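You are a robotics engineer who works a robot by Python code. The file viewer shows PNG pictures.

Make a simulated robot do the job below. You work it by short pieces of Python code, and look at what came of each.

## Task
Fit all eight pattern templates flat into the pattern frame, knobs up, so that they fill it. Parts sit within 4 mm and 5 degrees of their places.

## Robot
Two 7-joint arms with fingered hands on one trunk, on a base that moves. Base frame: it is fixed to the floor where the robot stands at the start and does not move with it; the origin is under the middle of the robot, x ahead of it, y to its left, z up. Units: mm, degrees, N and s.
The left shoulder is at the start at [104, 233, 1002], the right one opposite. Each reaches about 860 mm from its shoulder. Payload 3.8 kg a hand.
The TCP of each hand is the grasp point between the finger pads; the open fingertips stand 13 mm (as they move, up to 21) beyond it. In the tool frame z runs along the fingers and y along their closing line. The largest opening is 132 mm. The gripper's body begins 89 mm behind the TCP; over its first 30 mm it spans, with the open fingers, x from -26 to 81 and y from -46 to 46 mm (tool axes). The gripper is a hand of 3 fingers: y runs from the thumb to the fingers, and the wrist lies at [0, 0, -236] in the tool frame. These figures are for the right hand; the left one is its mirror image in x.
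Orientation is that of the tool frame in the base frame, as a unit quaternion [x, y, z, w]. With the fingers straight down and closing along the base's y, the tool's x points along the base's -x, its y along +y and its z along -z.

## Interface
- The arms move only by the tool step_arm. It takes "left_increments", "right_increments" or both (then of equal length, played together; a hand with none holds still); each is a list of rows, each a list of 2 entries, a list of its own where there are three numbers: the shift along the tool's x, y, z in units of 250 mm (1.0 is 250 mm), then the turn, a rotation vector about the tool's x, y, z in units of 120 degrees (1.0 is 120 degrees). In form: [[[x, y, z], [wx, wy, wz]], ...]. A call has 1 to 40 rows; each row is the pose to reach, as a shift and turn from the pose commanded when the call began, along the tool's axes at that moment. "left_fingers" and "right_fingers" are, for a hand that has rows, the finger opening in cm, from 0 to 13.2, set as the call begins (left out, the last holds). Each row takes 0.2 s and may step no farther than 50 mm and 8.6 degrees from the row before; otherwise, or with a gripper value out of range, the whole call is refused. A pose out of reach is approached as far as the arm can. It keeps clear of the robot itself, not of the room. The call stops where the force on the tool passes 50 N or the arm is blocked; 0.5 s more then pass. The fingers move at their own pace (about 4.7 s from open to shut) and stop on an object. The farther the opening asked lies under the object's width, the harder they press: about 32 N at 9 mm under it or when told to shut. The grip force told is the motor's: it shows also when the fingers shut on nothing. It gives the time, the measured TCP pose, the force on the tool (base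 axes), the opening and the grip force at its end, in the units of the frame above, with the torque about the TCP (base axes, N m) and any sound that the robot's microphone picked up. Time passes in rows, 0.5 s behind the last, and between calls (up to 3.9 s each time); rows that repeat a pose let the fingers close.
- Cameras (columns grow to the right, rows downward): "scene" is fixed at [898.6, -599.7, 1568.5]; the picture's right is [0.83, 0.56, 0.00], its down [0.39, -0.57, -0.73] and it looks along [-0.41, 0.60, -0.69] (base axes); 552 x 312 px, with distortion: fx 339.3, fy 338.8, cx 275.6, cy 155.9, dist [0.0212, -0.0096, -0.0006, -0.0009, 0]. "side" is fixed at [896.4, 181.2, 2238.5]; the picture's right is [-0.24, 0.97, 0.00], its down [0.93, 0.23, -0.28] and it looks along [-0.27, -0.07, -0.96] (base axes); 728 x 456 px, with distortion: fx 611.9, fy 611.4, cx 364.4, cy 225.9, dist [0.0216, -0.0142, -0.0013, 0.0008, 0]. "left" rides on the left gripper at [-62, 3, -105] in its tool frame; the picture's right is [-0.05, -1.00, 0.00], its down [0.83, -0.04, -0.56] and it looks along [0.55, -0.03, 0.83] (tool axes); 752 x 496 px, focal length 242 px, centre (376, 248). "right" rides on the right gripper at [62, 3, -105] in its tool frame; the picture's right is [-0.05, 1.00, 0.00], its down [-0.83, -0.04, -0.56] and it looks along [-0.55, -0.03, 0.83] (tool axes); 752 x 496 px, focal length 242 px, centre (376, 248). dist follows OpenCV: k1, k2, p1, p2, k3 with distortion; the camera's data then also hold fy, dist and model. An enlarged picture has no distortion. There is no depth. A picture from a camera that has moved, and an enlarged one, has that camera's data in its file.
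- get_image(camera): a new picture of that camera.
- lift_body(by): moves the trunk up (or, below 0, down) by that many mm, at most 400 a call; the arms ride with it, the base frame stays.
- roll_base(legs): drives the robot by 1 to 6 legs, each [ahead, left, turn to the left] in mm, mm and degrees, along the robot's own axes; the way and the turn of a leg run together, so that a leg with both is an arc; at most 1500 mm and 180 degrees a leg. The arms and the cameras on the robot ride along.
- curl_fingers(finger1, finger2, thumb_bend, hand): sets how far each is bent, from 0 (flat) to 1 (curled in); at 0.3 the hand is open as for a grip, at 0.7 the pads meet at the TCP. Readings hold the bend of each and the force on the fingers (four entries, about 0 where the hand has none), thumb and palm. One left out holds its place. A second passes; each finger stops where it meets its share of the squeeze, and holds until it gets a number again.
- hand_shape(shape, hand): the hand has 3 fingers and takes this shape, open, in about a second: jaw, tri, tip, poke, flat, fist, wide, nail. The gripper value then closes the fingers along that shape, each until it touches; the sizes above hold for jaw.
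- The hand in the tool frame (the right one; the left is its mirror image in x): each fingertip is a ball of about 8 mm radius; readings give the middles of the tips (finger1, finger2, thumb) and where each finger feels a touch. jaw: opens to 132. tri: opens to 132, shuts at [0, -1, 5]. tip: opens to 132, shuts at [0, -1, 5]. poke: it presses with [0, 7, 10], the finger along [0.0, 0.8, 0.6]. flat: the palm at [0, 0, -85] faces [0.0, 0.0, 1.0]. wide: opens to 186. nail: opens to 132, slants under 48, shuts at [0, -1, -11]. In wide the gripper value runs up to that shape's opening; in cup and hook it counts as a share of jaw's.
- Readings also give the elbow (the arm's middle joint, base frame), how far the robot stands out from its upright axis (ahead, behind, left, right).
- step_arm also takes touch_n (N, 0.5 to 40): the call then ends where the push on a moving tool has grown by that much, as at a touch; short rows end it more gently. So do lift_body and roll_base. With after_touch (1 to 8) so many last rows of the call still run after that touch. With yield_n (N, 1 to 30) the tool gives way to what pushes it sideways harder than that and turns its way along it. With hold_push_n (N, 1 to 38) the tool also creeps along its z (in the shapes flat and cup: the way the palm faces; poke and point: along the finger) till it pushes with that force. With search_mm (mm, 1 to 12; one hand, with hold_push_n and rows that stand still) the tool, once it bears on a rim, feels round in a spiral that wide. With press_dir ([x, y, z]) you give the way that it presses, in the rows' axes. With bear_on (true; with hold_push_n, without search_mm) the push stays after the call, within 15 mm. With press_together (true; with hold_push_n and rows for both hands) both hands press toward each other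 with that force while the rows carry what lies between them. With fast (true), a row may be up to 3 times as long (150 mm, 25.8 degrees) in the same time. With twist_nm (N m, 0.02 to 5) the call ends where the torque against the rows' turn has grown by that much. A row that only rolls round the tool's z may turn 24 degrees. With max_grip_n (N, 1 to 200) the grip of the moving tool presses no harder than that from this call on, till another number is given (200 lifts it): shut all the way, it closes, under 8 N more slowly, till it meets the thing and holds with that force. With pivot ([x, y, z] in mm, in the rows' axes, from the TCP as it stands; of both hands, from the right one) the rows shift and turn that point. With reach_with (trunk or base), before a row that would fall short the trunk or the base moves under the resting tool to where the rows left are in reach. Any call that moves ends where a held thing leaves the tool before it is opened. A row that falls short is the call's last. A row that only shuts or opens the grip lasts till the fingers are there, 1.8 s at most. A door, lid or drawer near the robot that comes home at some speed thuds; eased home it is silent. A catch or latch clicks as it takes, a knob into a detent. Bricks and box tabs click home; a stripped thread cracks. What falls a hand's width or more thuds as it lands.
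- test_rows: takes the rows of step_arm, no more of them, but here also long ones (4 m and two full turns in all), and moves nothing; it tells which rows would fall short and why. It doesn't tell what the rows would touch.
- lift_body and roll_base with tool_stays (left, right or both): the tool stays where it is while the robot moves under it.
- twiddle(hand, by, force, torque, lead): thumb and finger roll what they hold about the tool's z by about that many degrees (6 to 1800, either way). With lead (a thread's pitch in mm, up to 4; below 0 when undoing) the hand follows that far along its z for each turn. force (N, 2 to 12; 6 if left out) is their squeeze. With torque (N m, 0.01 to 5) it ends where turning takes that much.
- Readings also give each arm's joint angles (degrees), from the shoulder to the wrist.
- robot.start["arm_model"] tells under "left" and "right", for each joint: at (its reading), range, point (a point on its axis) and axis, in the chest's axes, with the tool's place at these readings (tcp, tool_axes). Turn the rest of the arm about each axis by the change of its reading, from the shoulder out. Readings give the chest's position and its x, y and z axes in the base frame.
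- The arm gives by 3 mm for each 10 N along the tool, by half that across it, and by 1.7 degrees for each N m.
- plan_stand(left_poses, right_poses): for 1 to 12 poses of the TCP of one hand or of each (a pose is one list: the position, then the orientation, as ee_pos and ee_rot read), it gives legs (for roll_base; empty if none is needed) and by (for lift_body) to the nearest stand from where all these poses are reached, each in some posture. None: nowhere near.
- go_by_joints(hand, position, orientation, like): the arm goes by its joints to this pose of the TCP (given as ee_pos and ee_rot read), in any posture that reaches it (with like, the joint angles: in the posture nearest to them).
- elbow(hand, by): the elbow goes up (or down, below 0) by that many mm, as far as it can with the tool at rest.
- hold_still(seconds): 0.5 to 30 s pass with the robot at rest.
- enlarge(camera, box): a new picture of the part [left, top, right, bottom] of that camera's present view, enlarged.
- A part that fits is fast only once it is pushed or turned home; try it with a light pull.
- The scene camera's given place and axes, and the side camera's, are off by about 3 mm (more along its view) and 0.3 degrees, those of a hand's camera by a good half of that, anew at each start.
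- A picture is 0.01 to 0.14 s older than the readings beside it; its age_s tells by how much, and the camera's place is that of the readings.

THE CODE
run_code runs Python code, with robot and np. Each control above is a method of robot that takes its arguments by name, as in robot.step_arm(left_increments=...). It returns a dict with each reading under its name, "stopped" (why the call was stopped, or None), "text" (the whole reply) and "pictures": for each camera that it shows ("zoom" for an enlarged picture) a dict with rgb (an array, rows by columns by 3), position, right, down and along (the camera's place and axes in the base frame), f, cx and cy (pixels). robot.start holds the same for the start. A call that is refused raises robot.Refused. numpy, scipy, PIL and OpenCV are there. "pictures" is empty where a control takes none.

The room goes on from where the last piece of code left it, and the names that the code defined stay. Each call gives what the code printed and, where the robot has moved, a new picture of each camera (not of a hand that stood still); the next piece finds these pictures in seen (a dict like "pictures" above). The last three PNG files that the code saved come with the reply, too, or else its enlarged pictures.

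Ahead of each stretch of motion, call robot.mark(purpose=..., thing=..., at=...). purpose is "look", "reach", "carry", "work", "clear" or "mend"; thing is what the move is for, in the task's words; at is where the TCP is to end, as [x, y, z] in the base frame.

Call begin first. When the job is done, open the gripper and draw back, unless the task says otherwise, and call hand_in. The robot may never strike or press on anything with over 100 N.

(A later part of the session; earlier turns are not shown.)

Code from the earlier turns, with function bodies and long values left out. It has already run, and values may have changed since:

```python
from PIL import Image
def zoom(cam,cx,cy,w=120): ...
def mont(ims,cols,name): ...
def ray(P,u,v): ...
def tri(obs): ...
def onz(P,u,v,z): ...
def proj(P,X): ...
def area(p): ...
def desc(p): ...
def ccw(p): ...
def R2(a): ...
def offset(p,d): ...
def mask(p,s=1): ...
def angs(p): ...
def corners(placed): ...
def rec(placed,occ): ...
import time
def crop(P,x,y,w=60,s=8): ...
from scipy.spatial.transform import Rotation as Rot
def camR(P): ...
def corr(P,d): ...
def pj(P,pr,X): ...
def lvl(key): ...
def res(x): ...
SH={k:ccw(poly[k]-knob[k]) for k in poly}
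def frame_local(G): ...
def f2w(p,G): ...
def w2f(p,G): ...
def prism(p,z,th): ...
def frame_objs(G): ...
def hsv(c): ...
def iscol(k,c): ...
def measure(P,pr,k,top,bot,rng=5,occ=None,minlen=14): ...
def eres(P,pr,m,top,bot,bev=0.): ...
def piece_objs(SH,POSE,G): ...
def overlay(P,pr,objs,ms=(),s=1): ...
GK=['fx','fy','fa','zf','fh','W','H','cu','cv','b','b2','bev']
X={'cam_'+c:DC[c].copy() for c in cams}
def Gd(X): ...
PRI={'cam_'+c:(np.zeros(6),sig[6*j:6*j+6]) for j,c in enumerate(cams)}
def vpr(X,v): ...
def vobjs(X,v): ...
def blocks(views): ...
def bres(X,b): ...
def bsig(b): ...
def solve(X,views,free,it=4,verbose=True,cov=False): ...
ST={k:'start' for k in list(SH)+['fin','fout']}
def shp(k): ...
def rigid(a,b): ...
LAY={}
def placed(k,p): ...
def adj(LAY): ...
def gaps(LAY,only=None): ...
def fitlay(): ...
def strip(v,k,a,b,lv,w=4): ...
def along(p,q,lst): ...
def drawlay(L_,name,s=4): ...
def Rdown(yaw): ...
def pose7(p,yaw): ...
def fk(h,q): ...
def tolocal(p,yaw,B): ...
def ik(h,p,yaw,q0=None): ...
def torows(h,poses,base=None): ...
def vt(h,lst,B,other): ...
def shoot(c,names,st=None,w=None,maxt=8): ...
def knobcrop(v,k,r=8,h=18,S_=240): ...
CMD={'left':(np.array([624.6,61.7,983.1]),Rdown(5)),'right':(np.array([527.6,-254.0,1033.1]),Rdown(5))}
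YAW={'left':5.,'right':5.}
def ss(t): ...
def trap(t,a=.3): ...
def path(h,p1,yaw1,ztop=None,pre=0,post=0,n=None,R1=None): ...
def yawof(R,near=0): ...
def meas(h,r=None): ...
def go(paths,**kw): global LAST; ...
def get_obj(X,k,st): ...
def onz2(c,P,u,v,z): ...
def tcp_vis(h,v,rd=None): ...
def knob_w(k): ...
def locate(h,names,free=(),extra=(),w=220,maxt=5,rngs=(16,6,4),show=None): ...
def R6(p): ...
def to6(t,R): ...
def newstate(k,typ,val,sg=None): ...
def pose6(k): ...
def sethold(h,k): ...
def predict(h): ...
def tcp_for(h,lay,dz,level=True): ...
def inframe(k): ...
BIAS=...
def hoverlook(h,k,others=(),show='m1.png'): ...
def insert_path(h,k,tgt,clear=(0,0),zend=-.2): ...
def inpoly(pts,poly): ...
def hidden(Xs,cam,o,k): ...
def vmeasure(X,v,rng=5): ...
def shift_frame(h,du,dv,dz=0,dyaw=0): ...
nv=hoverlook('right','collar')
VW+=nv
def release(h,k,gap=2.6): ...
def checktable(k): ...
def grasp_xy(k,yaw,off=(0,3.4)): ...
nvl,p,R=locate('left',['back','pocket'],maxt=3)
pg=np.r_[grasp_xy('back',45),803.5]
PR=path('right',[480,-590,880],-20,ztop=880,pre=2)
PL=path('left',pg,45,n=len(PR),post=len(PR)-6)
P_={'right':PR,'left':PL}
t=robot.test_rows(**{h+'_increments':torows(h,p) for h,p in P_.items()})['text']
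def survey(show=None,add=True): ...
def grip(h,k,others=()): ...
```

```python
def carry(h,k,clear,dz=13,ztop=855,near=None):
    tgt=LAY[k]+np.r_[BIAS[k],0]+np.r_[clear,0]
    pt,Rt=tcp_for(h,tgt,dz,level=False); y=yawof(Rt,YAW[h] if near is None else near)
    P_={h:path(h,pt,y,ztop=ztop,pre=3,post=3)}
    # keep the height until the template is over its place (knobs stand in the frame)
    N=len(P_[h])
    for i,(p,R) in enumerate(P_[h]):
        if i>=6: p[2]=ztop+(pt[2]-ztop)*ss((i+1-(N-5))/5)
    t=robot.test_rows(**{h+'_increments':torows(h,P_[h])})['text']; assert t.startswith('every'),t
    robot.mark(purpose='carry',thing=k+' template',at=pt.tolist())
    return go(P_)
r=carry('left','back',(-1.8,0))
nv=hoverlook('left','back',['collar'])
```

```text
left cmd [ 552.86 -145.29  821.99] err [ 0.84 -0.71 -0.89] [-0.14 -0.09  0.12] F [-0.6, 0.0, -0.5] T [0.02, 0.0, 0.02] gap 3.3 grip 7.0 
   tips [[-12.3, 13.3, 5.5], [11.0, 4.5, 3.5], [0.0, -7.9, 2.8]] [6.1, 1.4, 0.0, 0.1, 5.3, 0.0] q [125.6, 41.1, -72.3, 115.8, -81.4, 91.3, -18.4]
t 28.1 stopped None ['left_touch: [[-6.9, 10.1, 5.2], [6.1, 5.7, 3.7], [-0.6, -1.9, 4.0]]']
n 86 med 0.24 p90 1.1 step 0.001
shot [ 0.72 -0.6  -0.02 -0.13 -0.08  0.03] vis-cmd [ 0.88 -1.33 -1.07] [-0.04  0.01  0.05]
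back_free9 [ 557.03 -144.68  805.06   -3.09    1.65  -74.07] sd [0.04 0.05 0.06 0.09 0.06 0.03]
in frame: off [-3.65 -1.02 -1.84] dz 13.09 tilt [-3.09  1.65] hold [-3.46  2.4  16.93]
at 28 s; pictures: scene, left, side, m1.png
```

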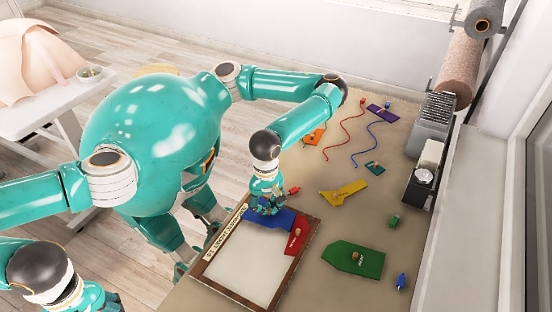

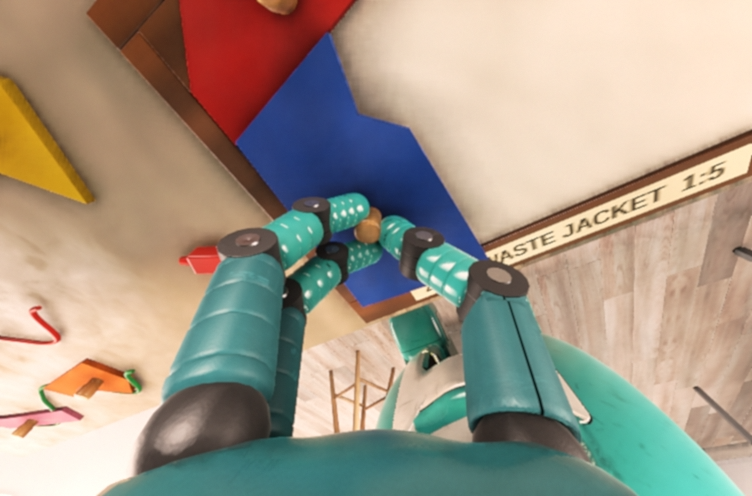

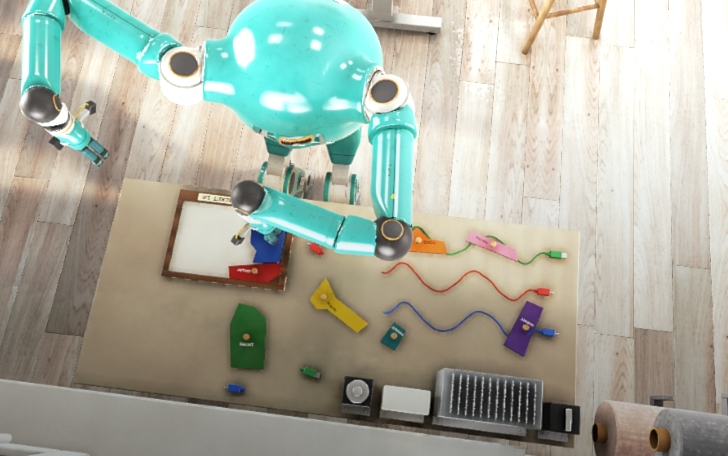

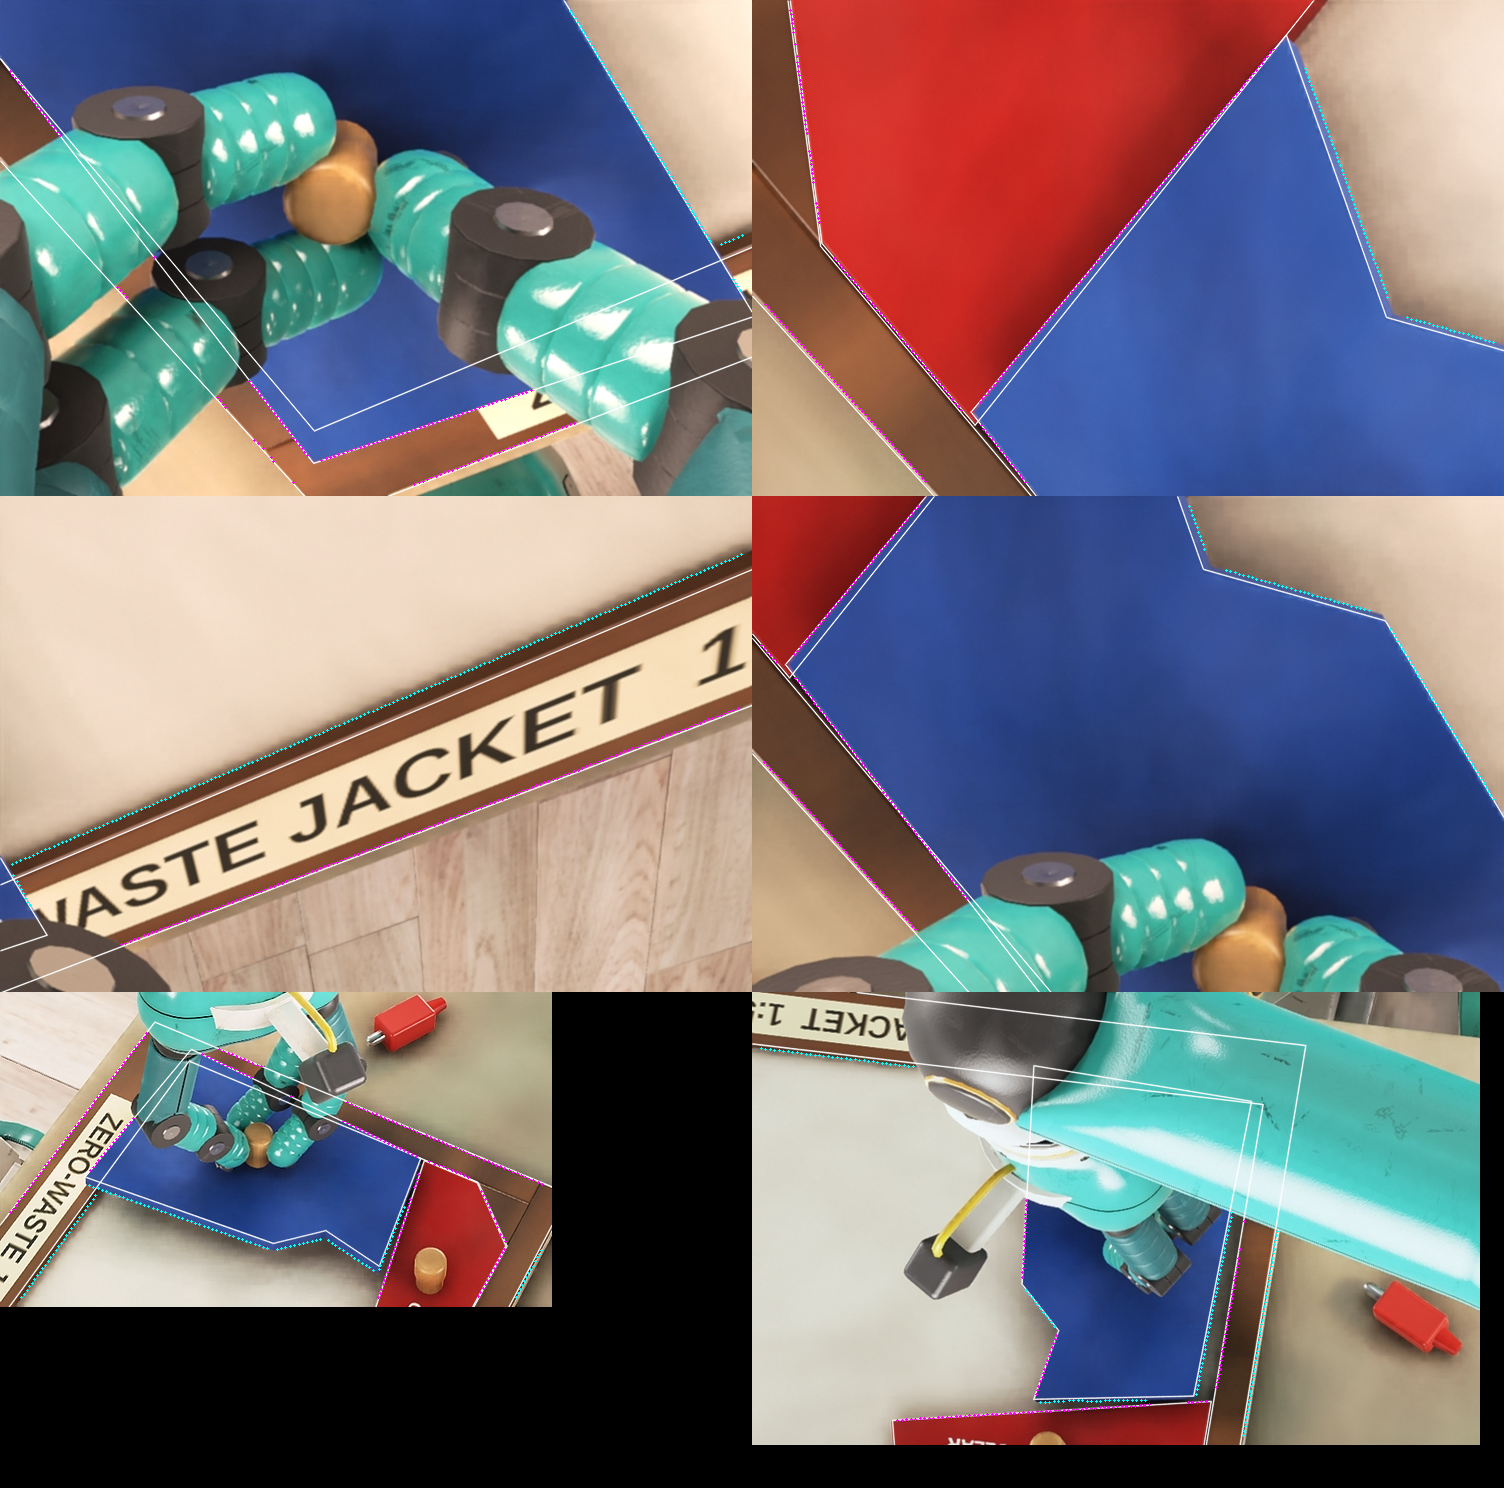

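```python
def others_in(k): return {kk:X[ST[kk][1]] for kk in SH if kk!=k and ST[kk]!='start' and ST[kk][0]=='flat'}
def showgaps(k,q=None):
    q=inframe(k)[0] if q is None else q
    print('gaps',[(g[2] if g[0]==k else g[0],g[4].round(1).tolist()) for g in gaps({**others_in(k),k:q},only=k)])
def lerp(h,p1,R1,n):
    c0,R0=CMD[h]; return [(c0+(p1-c0)*s,R0*Rot.from_rotvec((R0.inv()*R1).as_rotvec()*s)) for s in ss(np.arange(1,n+1)/n)]
VW+=nv
tgt=LAY['back']+[-1.6,-.45,0]; showgaps('back',tgt)
p1,R1=tcp_for('left',tgt,8.0)
robot.mark(purpose='carry',thing='back template',at=p1.tolist())
r=go({'left':lerp('left',p1,R1,3)})
nv=hoverlook('left','back',['collar'],show=None); showgaps('back')
def blank(): Image.fromarray(np.zeros((8,8,3),np.uint8)).save('b.png')
blank()
```

```text
gaps [('collar', [1.4, 1.5]), ('fin', [2.5, 2.5]), ('fin', [1.5, 1.5])]
left cmd [ 551.63 -144.37  816.72] err [ 0.57  0.87 -0.72] [-0.17  0.09 -0.33] F [-0.8, 0.3, -1.7] T [0.02, 0.03, -0.01] gap 3.3 grip 7.1 
   tips [[-12.3, 13.3, 5.5], [11.0, 4.5, 3.5], [0.0, -7.9, 2.8]] [6.1, 1.4, 0.0, 0.1, 5.3, 0.0] q [126.8, 39.3, -74.1, 115.8, -82.5, 92.9, -15.1]
t 29.0 stopped None ['left_touch: [[-7.2, 9.4, 5.1], [5.2, 5.4, 3.5], [-0.8, -1.8, 3.7]]']
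n 84 med 0.23 p90 1.14 step 0.0
shot [-0.31 -1.06  0.26 -0.1  -0.19 -0.04] vis-cmd [ 1.38  1.37 -1.37] [ 0.03  0.12 -0.39]
back_free10 [ 556.18 -142.17  800.26   -0.09   -0.02  -72.54] sd [0.03 0.05 0.06 0.09 0.06 0.03]
in frame: off [-1.07 -0.47 -0.31] dz 8.29 tilt [-0.09 -0.02] hold [-3.2   2.88 16.67]
gaps [('collar', [1.5, 1.2]), ('fin', [2.3, 1.7]), ('fin', [1.7, 1.3])]
at 29 s; pictures: scene, left, side, b.png
```

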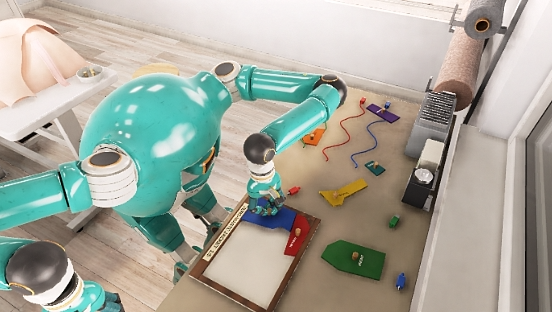

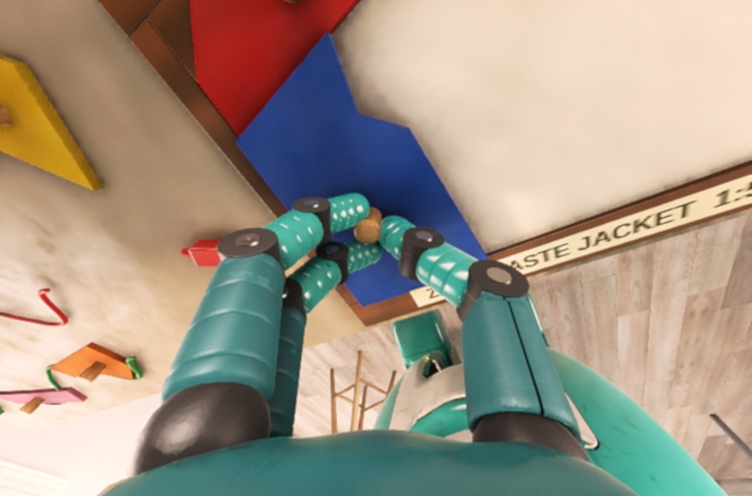

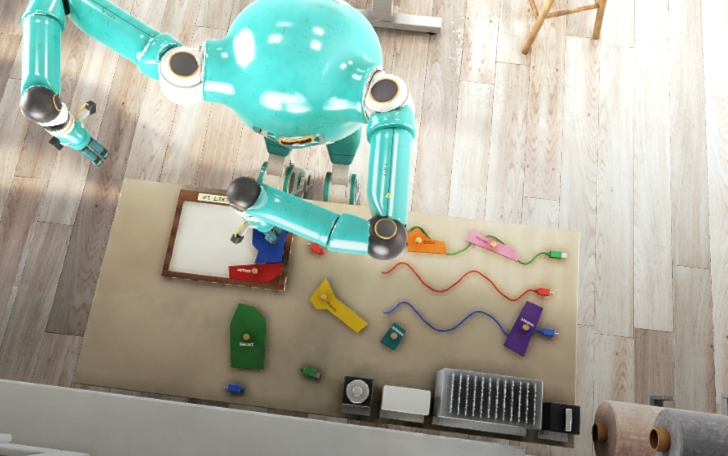

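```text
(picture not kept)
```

```python
VW+=nv
def lower(h,k,off,clear=(0,0),zend=0.0,others=(),show='m1.png'):
    tgt=LAY[k]+np.array(off); cl=np.r_[clear,0]; dz=inframe(k)[1]
    P_={h:[tcp_for(h,tgt+cl*f,z) for z,f in ([((dz+6)/2,1)] if dz>7.5 else [])+[(5.5,1),(3,.9),(1.2,.35),(zend,0)]]}
    robot.mark(purpose='carry',thing=k+' template',at=P_[h][-1][0].tolist())
    r=go(P_,touch_n=6)
    nv=hoverlook(h,k,others,show=show); showgaps(k); return nv
nv=lower('left','back',(.6,-.2,0),clear=(-1.6,-.25),others=['collar'])
```

```text
left cmd [ 551.18 -142.8   808.43] err [-0.98  0.7  -1.33] [-0.26  0.04  0.06] F [0.2, 0.0, 0.7] T [0.0, -0.03, -0.01] gap 3.4 grip 6.8 
   tips [[-12.3, 13.3, 5.5], [11.0, 4.5, 3.5], [0.0, -7.9, 2.8]] [6.1, 1.5, 0.0, 0.1, 5.8, 0.1] q [126.0, 39.3, -74.7, 116.2, -83.4, 92.4, -14.4]
t 30.2 stopped None ['left_touch: [[-7.0, 8.4, 5.0], [5.1, 5.2, 3.3], [-1.4, -2.3, 4.1]]']
n 58 med 0.21 p90 0.81 step 0.0
shot [-0.23 -1.32  0.46  0.02 -0.19  0.04] vis-cmd [ 0.1   1.03 -2.42] [-0.14 -0.02 -0.08]
back_free11 [ 555.47 -140.9   792.69    0.33   -0.06  -72.27] sd [0.06 0.06 0.07 0.1  0.07 0.05]
in frame: off [ 0.28  0.1  -0.04] dz 0.72 tilt [ 0.33 -0.06] hold [-3.12  2.5  15.93]
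gaps [('collar', [1.6, 1.6]), ('fin', [0.7, 0.6]), ('fin', [1.0, 0.9])]
at 30 s; pictures: scene, left, side, m1.png
```

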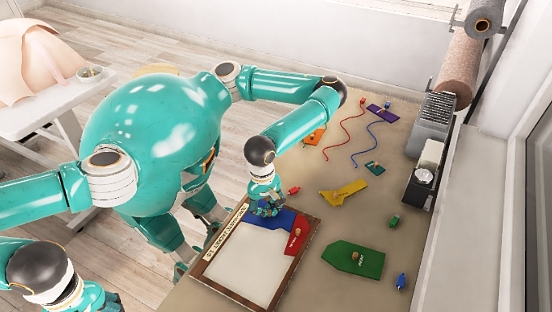

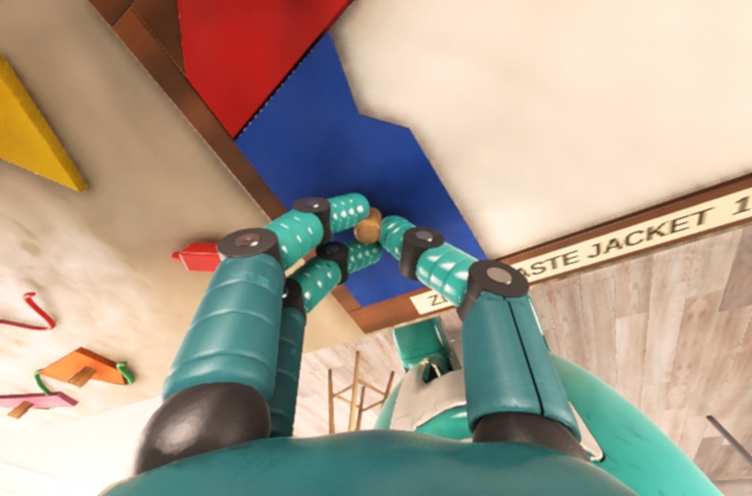

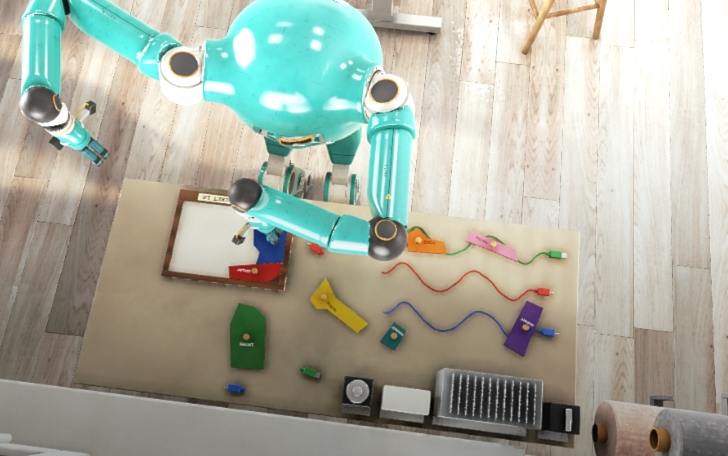

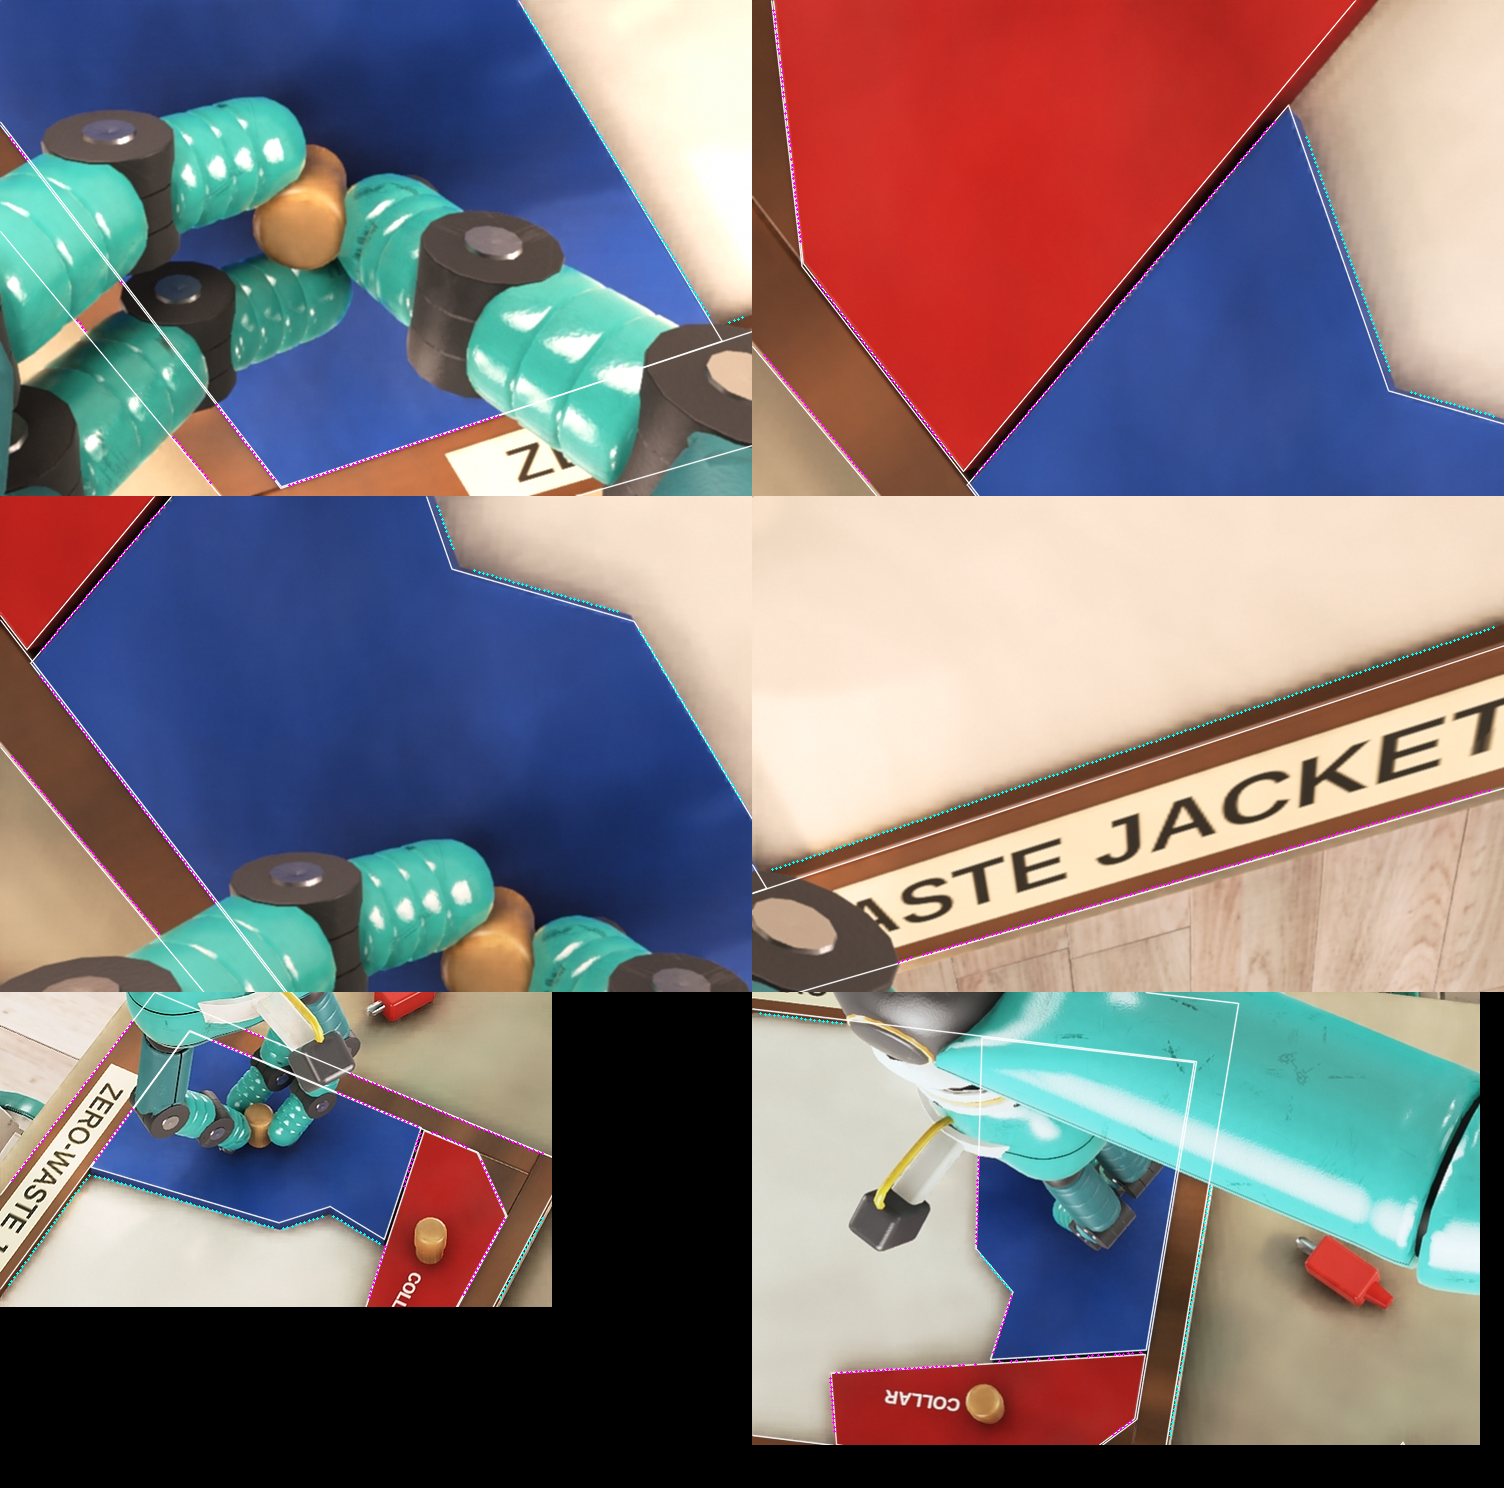

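```python
VW+=nv
def reach_path(h,k,yaw,z=804.3,ztop=855,n=None,off=(0,3.4)):
    pg=np.r_[grasp_xy(k,yaw,off),z]; P=path(h,pg,yaw,ztop=ztop,pre=2,post=3,n=n); N=len(P); z0=CMD[h][0][2]
    for i,(p,R) in enumerate(P): p[2]=z0+(ztop-z0)*ss((i+1)/4)+(z-ztop)*ss((i+1-(N-5))/5)
    return P
def reach(h,k,yaw,**kw):
    P=reach_path(h,k,yaw,**kw)
    t=robot.test_rows(**{h+'_increments':torows(h,P)})['text']; assert t.startswith('every'),t
    robot.mark(purpose='reach',thing=k+' template',at=P[-1][0].tolist())
    return go({h:P})
release('left','back')
assert checktable('gusset')
r=reach('left','gusset',40)
survey(show='m1.png');
```

```text
left cmd [ 551.18 -142.8   808.43] err [-0.68  0.7  -1.43] [-0.26  0.04  0.06] F [0.2, 0.2, -0.2] T [0.01, 0.03, -0.05] gap 27.3 grip 0.1 
   tips [[-12.3, 21.4, 4.7], [11.8, 21.2, 5.1], [0.0, -21.9, 3.9]] [0.0, 0.0, 0.1, 0.0, 0.0, 0.1] q [125.9, 39.3, -74.7, 116.2, -83.4, 92.4, -14.4]
t 31.5 stopped None []
gusset edges 12 moved [-0.   -0.04  0.  ]
left cmd [633.91 499.14 804.3 ] err [-0.01 -0.44 -0.1 ] [-0.07 -0.15 -0.12] F [-0.7, 0.2, -0.2] T [0.03, 0.01, 0.0] gap 26.9 grip 0.1 
   tips [[-12.5, 20.9, 5.3], [11.8, 21.2, 5.1], [0.0, -21.9, 3.9]] [0.1, 0.0, 0.0, 0.1, 0.0, 0.0] q [102.5, 96.8, -76.0, 59.6, -76.0, 87.0, -67.5]
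t 37.4 stopped None []
n 46 med 0.34 p90 1.27 step 0.002
frame res 58 0.28
  collar [ 0.02 -0.34  0.36] sd [0.09 0.05 0.07]
  back [-0.22 -0.45  0.04] sd [0.05 0.06 0.05]
at 37 s; pictures: scene, left, side, m1.png
```

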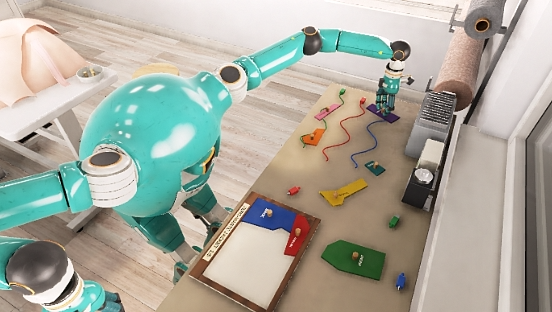

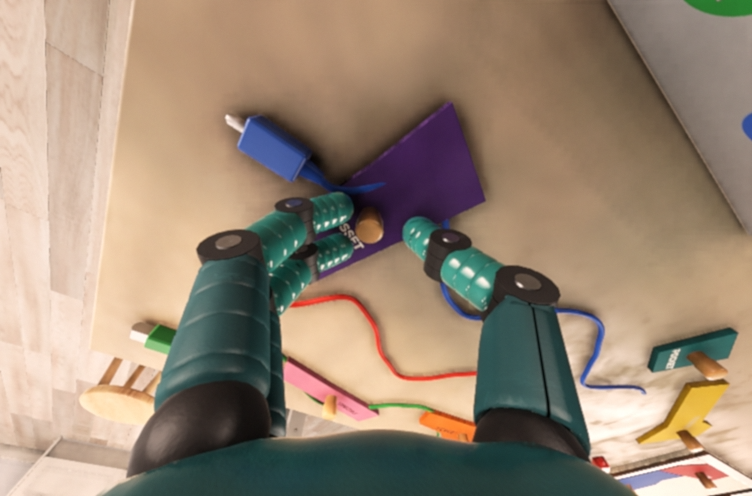

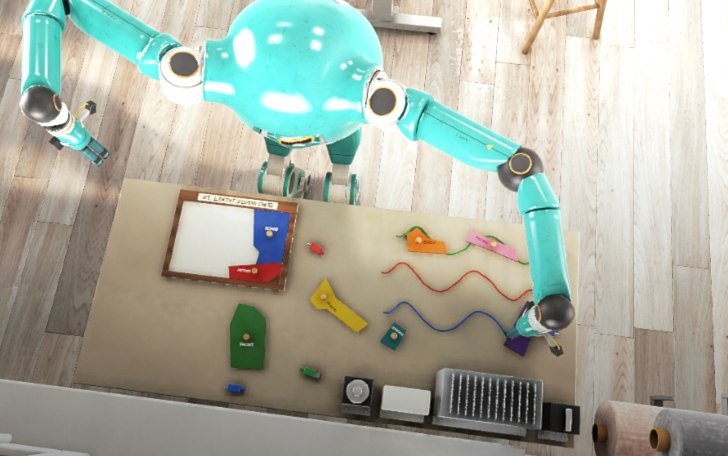

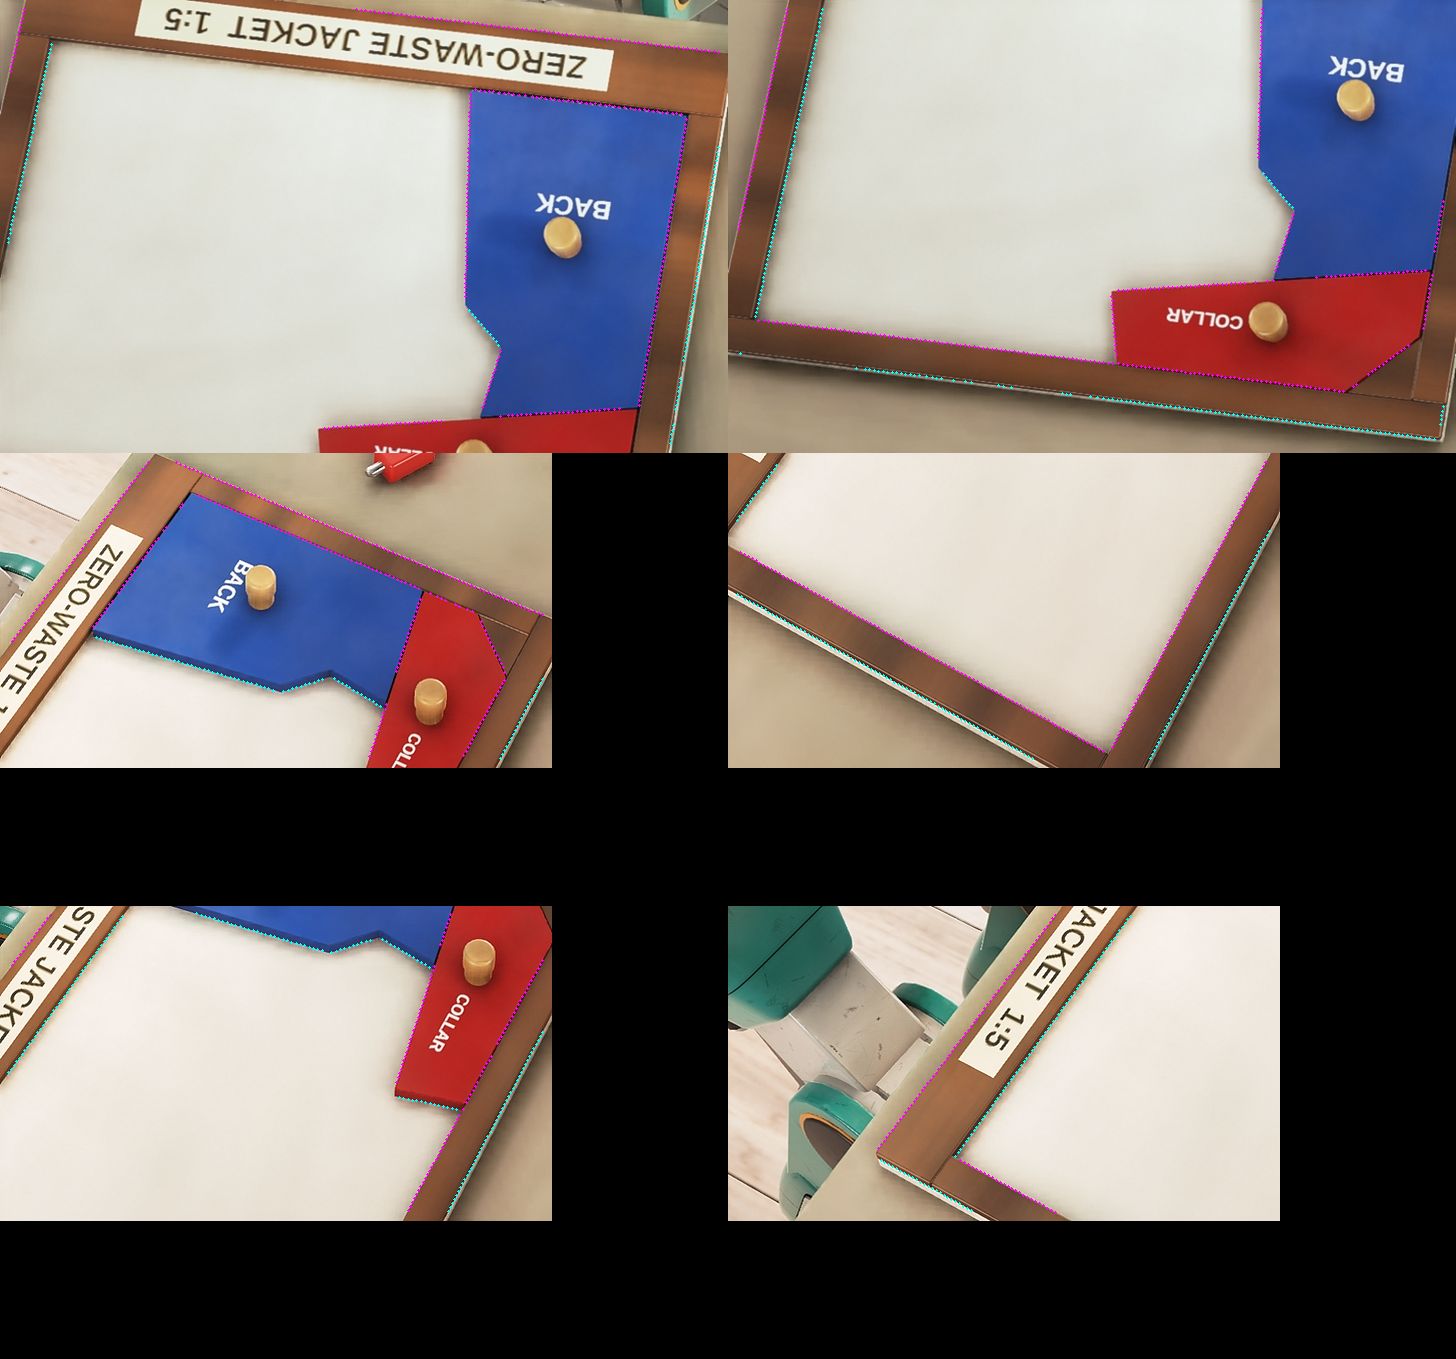

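```python
GK=GK[:-1]+['df','bev']; X['G']=np.insert(X['G'],len(X['G'])-1,0.); PRI['G']=(np.insert(PRI['G'][0],11,0.),np.insert(PRI['G'][1],11,1.))
def Gd(X):
    g=dict(zip(GK,X['G']),zt=X['T'][0],th=X['T'][1]); g['fhw']=g['fh']; g['fh']=g['fh']-g['df']; return g
def frame_objs(G):
    i,o=frame_local(G)
    return {'fin':prism(f2w(i[::-1],G),G['zf'],G['fhw']),'fout':prism(f2w(o,G),G['zf'],G['fhw'])}
def fullfit():
    t0=time.time(); sd=solve(X,VW,list(X),it=4); fitlay()
    for k in ['cam_left','cam_right','G','T','bias']: print(k,X[k])
    for k,p in others_in(None).items(): print(k,p-LAY[k])
    print(time.time()-t0)
fullfit()
print([(g[0][:2],g[2][:2],g[4].round(1).tolist()) for g in gaps(LAY)])
def grip(h,k,others=(),N=10):
    nv,p,R=locate(h,[k]+list(others),maxt=5); VW.extend(nv)
    kt=R.inv().apply(np.r_[knob_w(k),X['T'][0]]-p); n=sum(m['k']==k for v in nv for m in v['ms']); print('knob in tool',kt,'edges',n)
    assert abs(kt[0])<2.5 and abs(kt[1]-3.4)<3 and n>=3
    robot.mark(purpose='reach',thing=k+' template',at=CMD[h][0].tolist())
    r=go({h:[CMD[h]]},max_grip_n=N,**{h+'_fingers':0})
    key=newstate(k,'free',pose6(k)); nv,p,R=locate(h,[k]+list(others),free=[key],maxt=5,extra=shoot('side',[k],maxt=1)+shoot('scene',[k],maxt=1)); sethold(h,k)
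    f=r[h+'_finger forces']; blank(); assert min(f[0],f[1])>.8 and f[4]>3
grip('left','gusset',['facing','pocket'])
```

```text
n 1832 med 0.15 p90 0.51 step 0.005
gap [0.77 0.84]
cam_left [-1.01 -0.81 -0.47  0.05 -0.13 -0.12]
cam_right [-0.75  0.41 -0.96 -0.1  -0.07  0.12]
G [ 699.94 -354.4    96.66  791.14    4.86  270.52  180.62   25.8    26.04   13.72   27.91    0.71    0.9 ]
T [786.04   5.52]
bias [-0.09  0.07 -0.08 -0.21]
collar [-0.23 -0.56  0.34]
back [-0.08 -0.77  0.03]
6.7097930908203125
[('gu', 'po', [0.8, 0.8]), ('gu', 'yo', [1.1, 0.6]), ('gu', 'fa', [0.7, 0.7]), ('gu', 'fa', [0.7, 0.9]), ('gu', 'fi', [0.9, 0.9]), ('gu', 'fi', [0.8, 0.9]), ('po', 'fa', [0.8, 0.8]), ('po', 'fi', [0.8, 0.9]), ('po', 'fi', [0.9, 0.9]), ('yo', 'fa', [0.7, 0.6]), ('yo', 'fr', [0.9, 1.0]), ('yo', 'fr', [0.6, 0.6]), ('yo', 'co', [0.7, 1.0]), ('yo', 'fi', [0.6, 0.9]), ('fa', 'fr', [0.8, 0.8]), ('fa', 'fi', [0.7, 0.7]), ('fr', 'sl', [0.7, 0.8]), ('fr', 'sl', [0.8, 0.8]), ('fr', 'fi', [0.9, 0.9]), ('sl', 'ba', [0.7, 0.8]), ('sl', 'ba', [0.8, 0.8]), ('sl', 'ba', [0.7, 0.8]), ('sl', 'co', [0.8, 0.8]), ('sl', 'fi', [0.9, 0.8]), ('ba', 'co', [0.8, 0.8]), ('ba', 'fi', [0.8, 0.8]), ('ba', 'fi', [0.9, 0.9]), ('co', 'fi', [0.8, 0.8]), ('co', 'fi', [1.0, 1.0]), ('co', 'fi', [0.8, 0.8])]
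n 44 med 0.22 p90 0.58 step 0.0
shot [ 0.52  1.86  0.31 -0.06  0.03  0.04] vis-cmd [-0.96 -2.11  0.74] [-0.15 -0.13 -0.13]
knob in tool [-2.08  4.48 18.98] edges 10
left cmd [633.91 499.14 804.3 ] err [ 0.09 -0.44  0.2 ] [-0.07 -0.15 -0.12] F [0.2, 0.8, -0.3] T [0.03, 0.01, 0.01] gap 3.8 grip 6.6 
   tips [[-11.7, 7.5, 5.3], [12.8, 8.8, 4.8], [0.0, -11.6, 3.8]] [2.2, 2.2, 0.0, 0.0, 3.2, 0.0] q [102.5, 96.9, -76.0, 59.6, -76.0, 87.0, -67.5]
t 38.7 stopped None ['left_touch: [[-5.8, 6.0, 5.7], [6.1, 5.8, 5.9], [0.9, -5.1, 3.7]]']
n 60 med 0.15 p90 0.39 step 0.0
shot [ 0.57  1.52  0.65 -0.13  0.04  0.06] vis-cmd [-0.83 -2.18  0.65] [-0.21 -0.1  -0.16]
gusset_free16 [632.88 498.76 785.86   0.13  -0.07   0.01] sd [0.08 0.07 0.09 0.16 0.1  0.05]
at 39 s; pictures: scene, left, side, b.png
```

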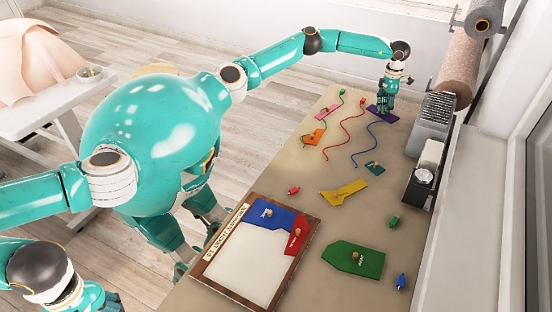

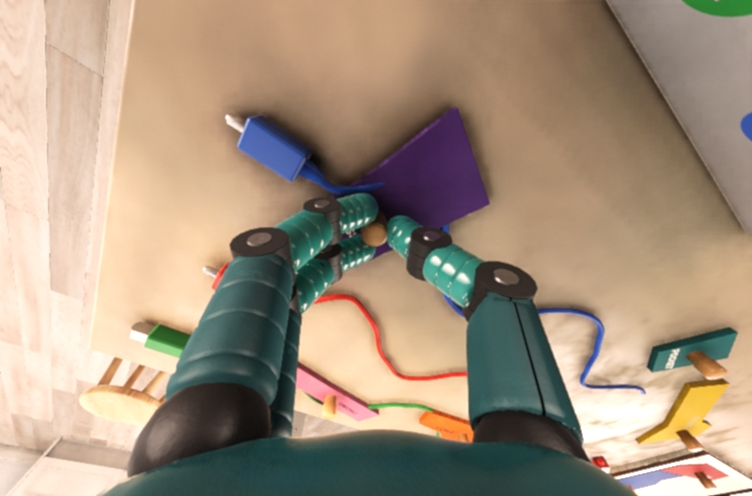

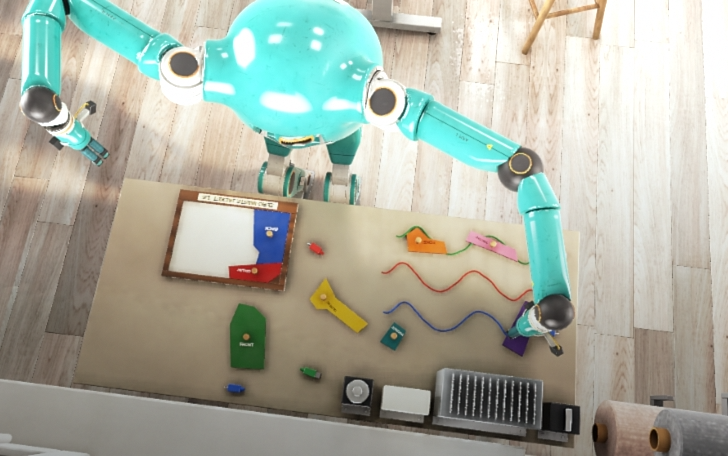

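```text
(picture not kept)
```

```python
r=carry('left','gusset',(2,2),dz=12)
nv=hoverlook('left','gusset'); showgaps('gusset')
```

```text
left cmd [ 637.4  -335.03  822.96] err [-1.5  -0.97 -0.96] [-0.12  0.19 -0.24] F [0.1, -0.3, -0.4] T [-0.02, 0.01, 0.03] gap 3.5 grip 10.3 
   tips [[-11.9, 5.9, 4.4], [12.8, 8.8, 4.8], [0.5, -10.0, 2.9]] [5.4, 5.3, 0.0, 0.0, 7.7, 0.0] q [135.3, 5.6, -76.6, 58.9, -81.6, 91.3, 51.2]
t 45.9 stopped None ['left_touch: [[-5.7, 5.3, 4.4], [6.9, 6.8, 4.2], [1.1, -3.9, 4.2]]']
n 42 med 0.15 p90 0.49 step 0.0
shot [-0.18  0.44 -0.58  0.02  0.05  0.07] vis-cmd [-1.55 -0.96 -0.26] [-0.13  0.11 -0.26]
gusset_free17 [ 635.25 -335.2   806.     -1.19   -2.1    23.65] sd [0.05 0.06 0.1  0.24 0.13 0.06]
in frame: off [ 2.35  2.89 -0.35] dz 13.48 tilt [-1.19 -2.1 ] hold [ 1.1   1.86 16.96]
gaps [('fin', [3.9, 3.6]), ('fin', [3.5, 2.8])]
at 46 s; pictures: scene, left, side, m1.png
```

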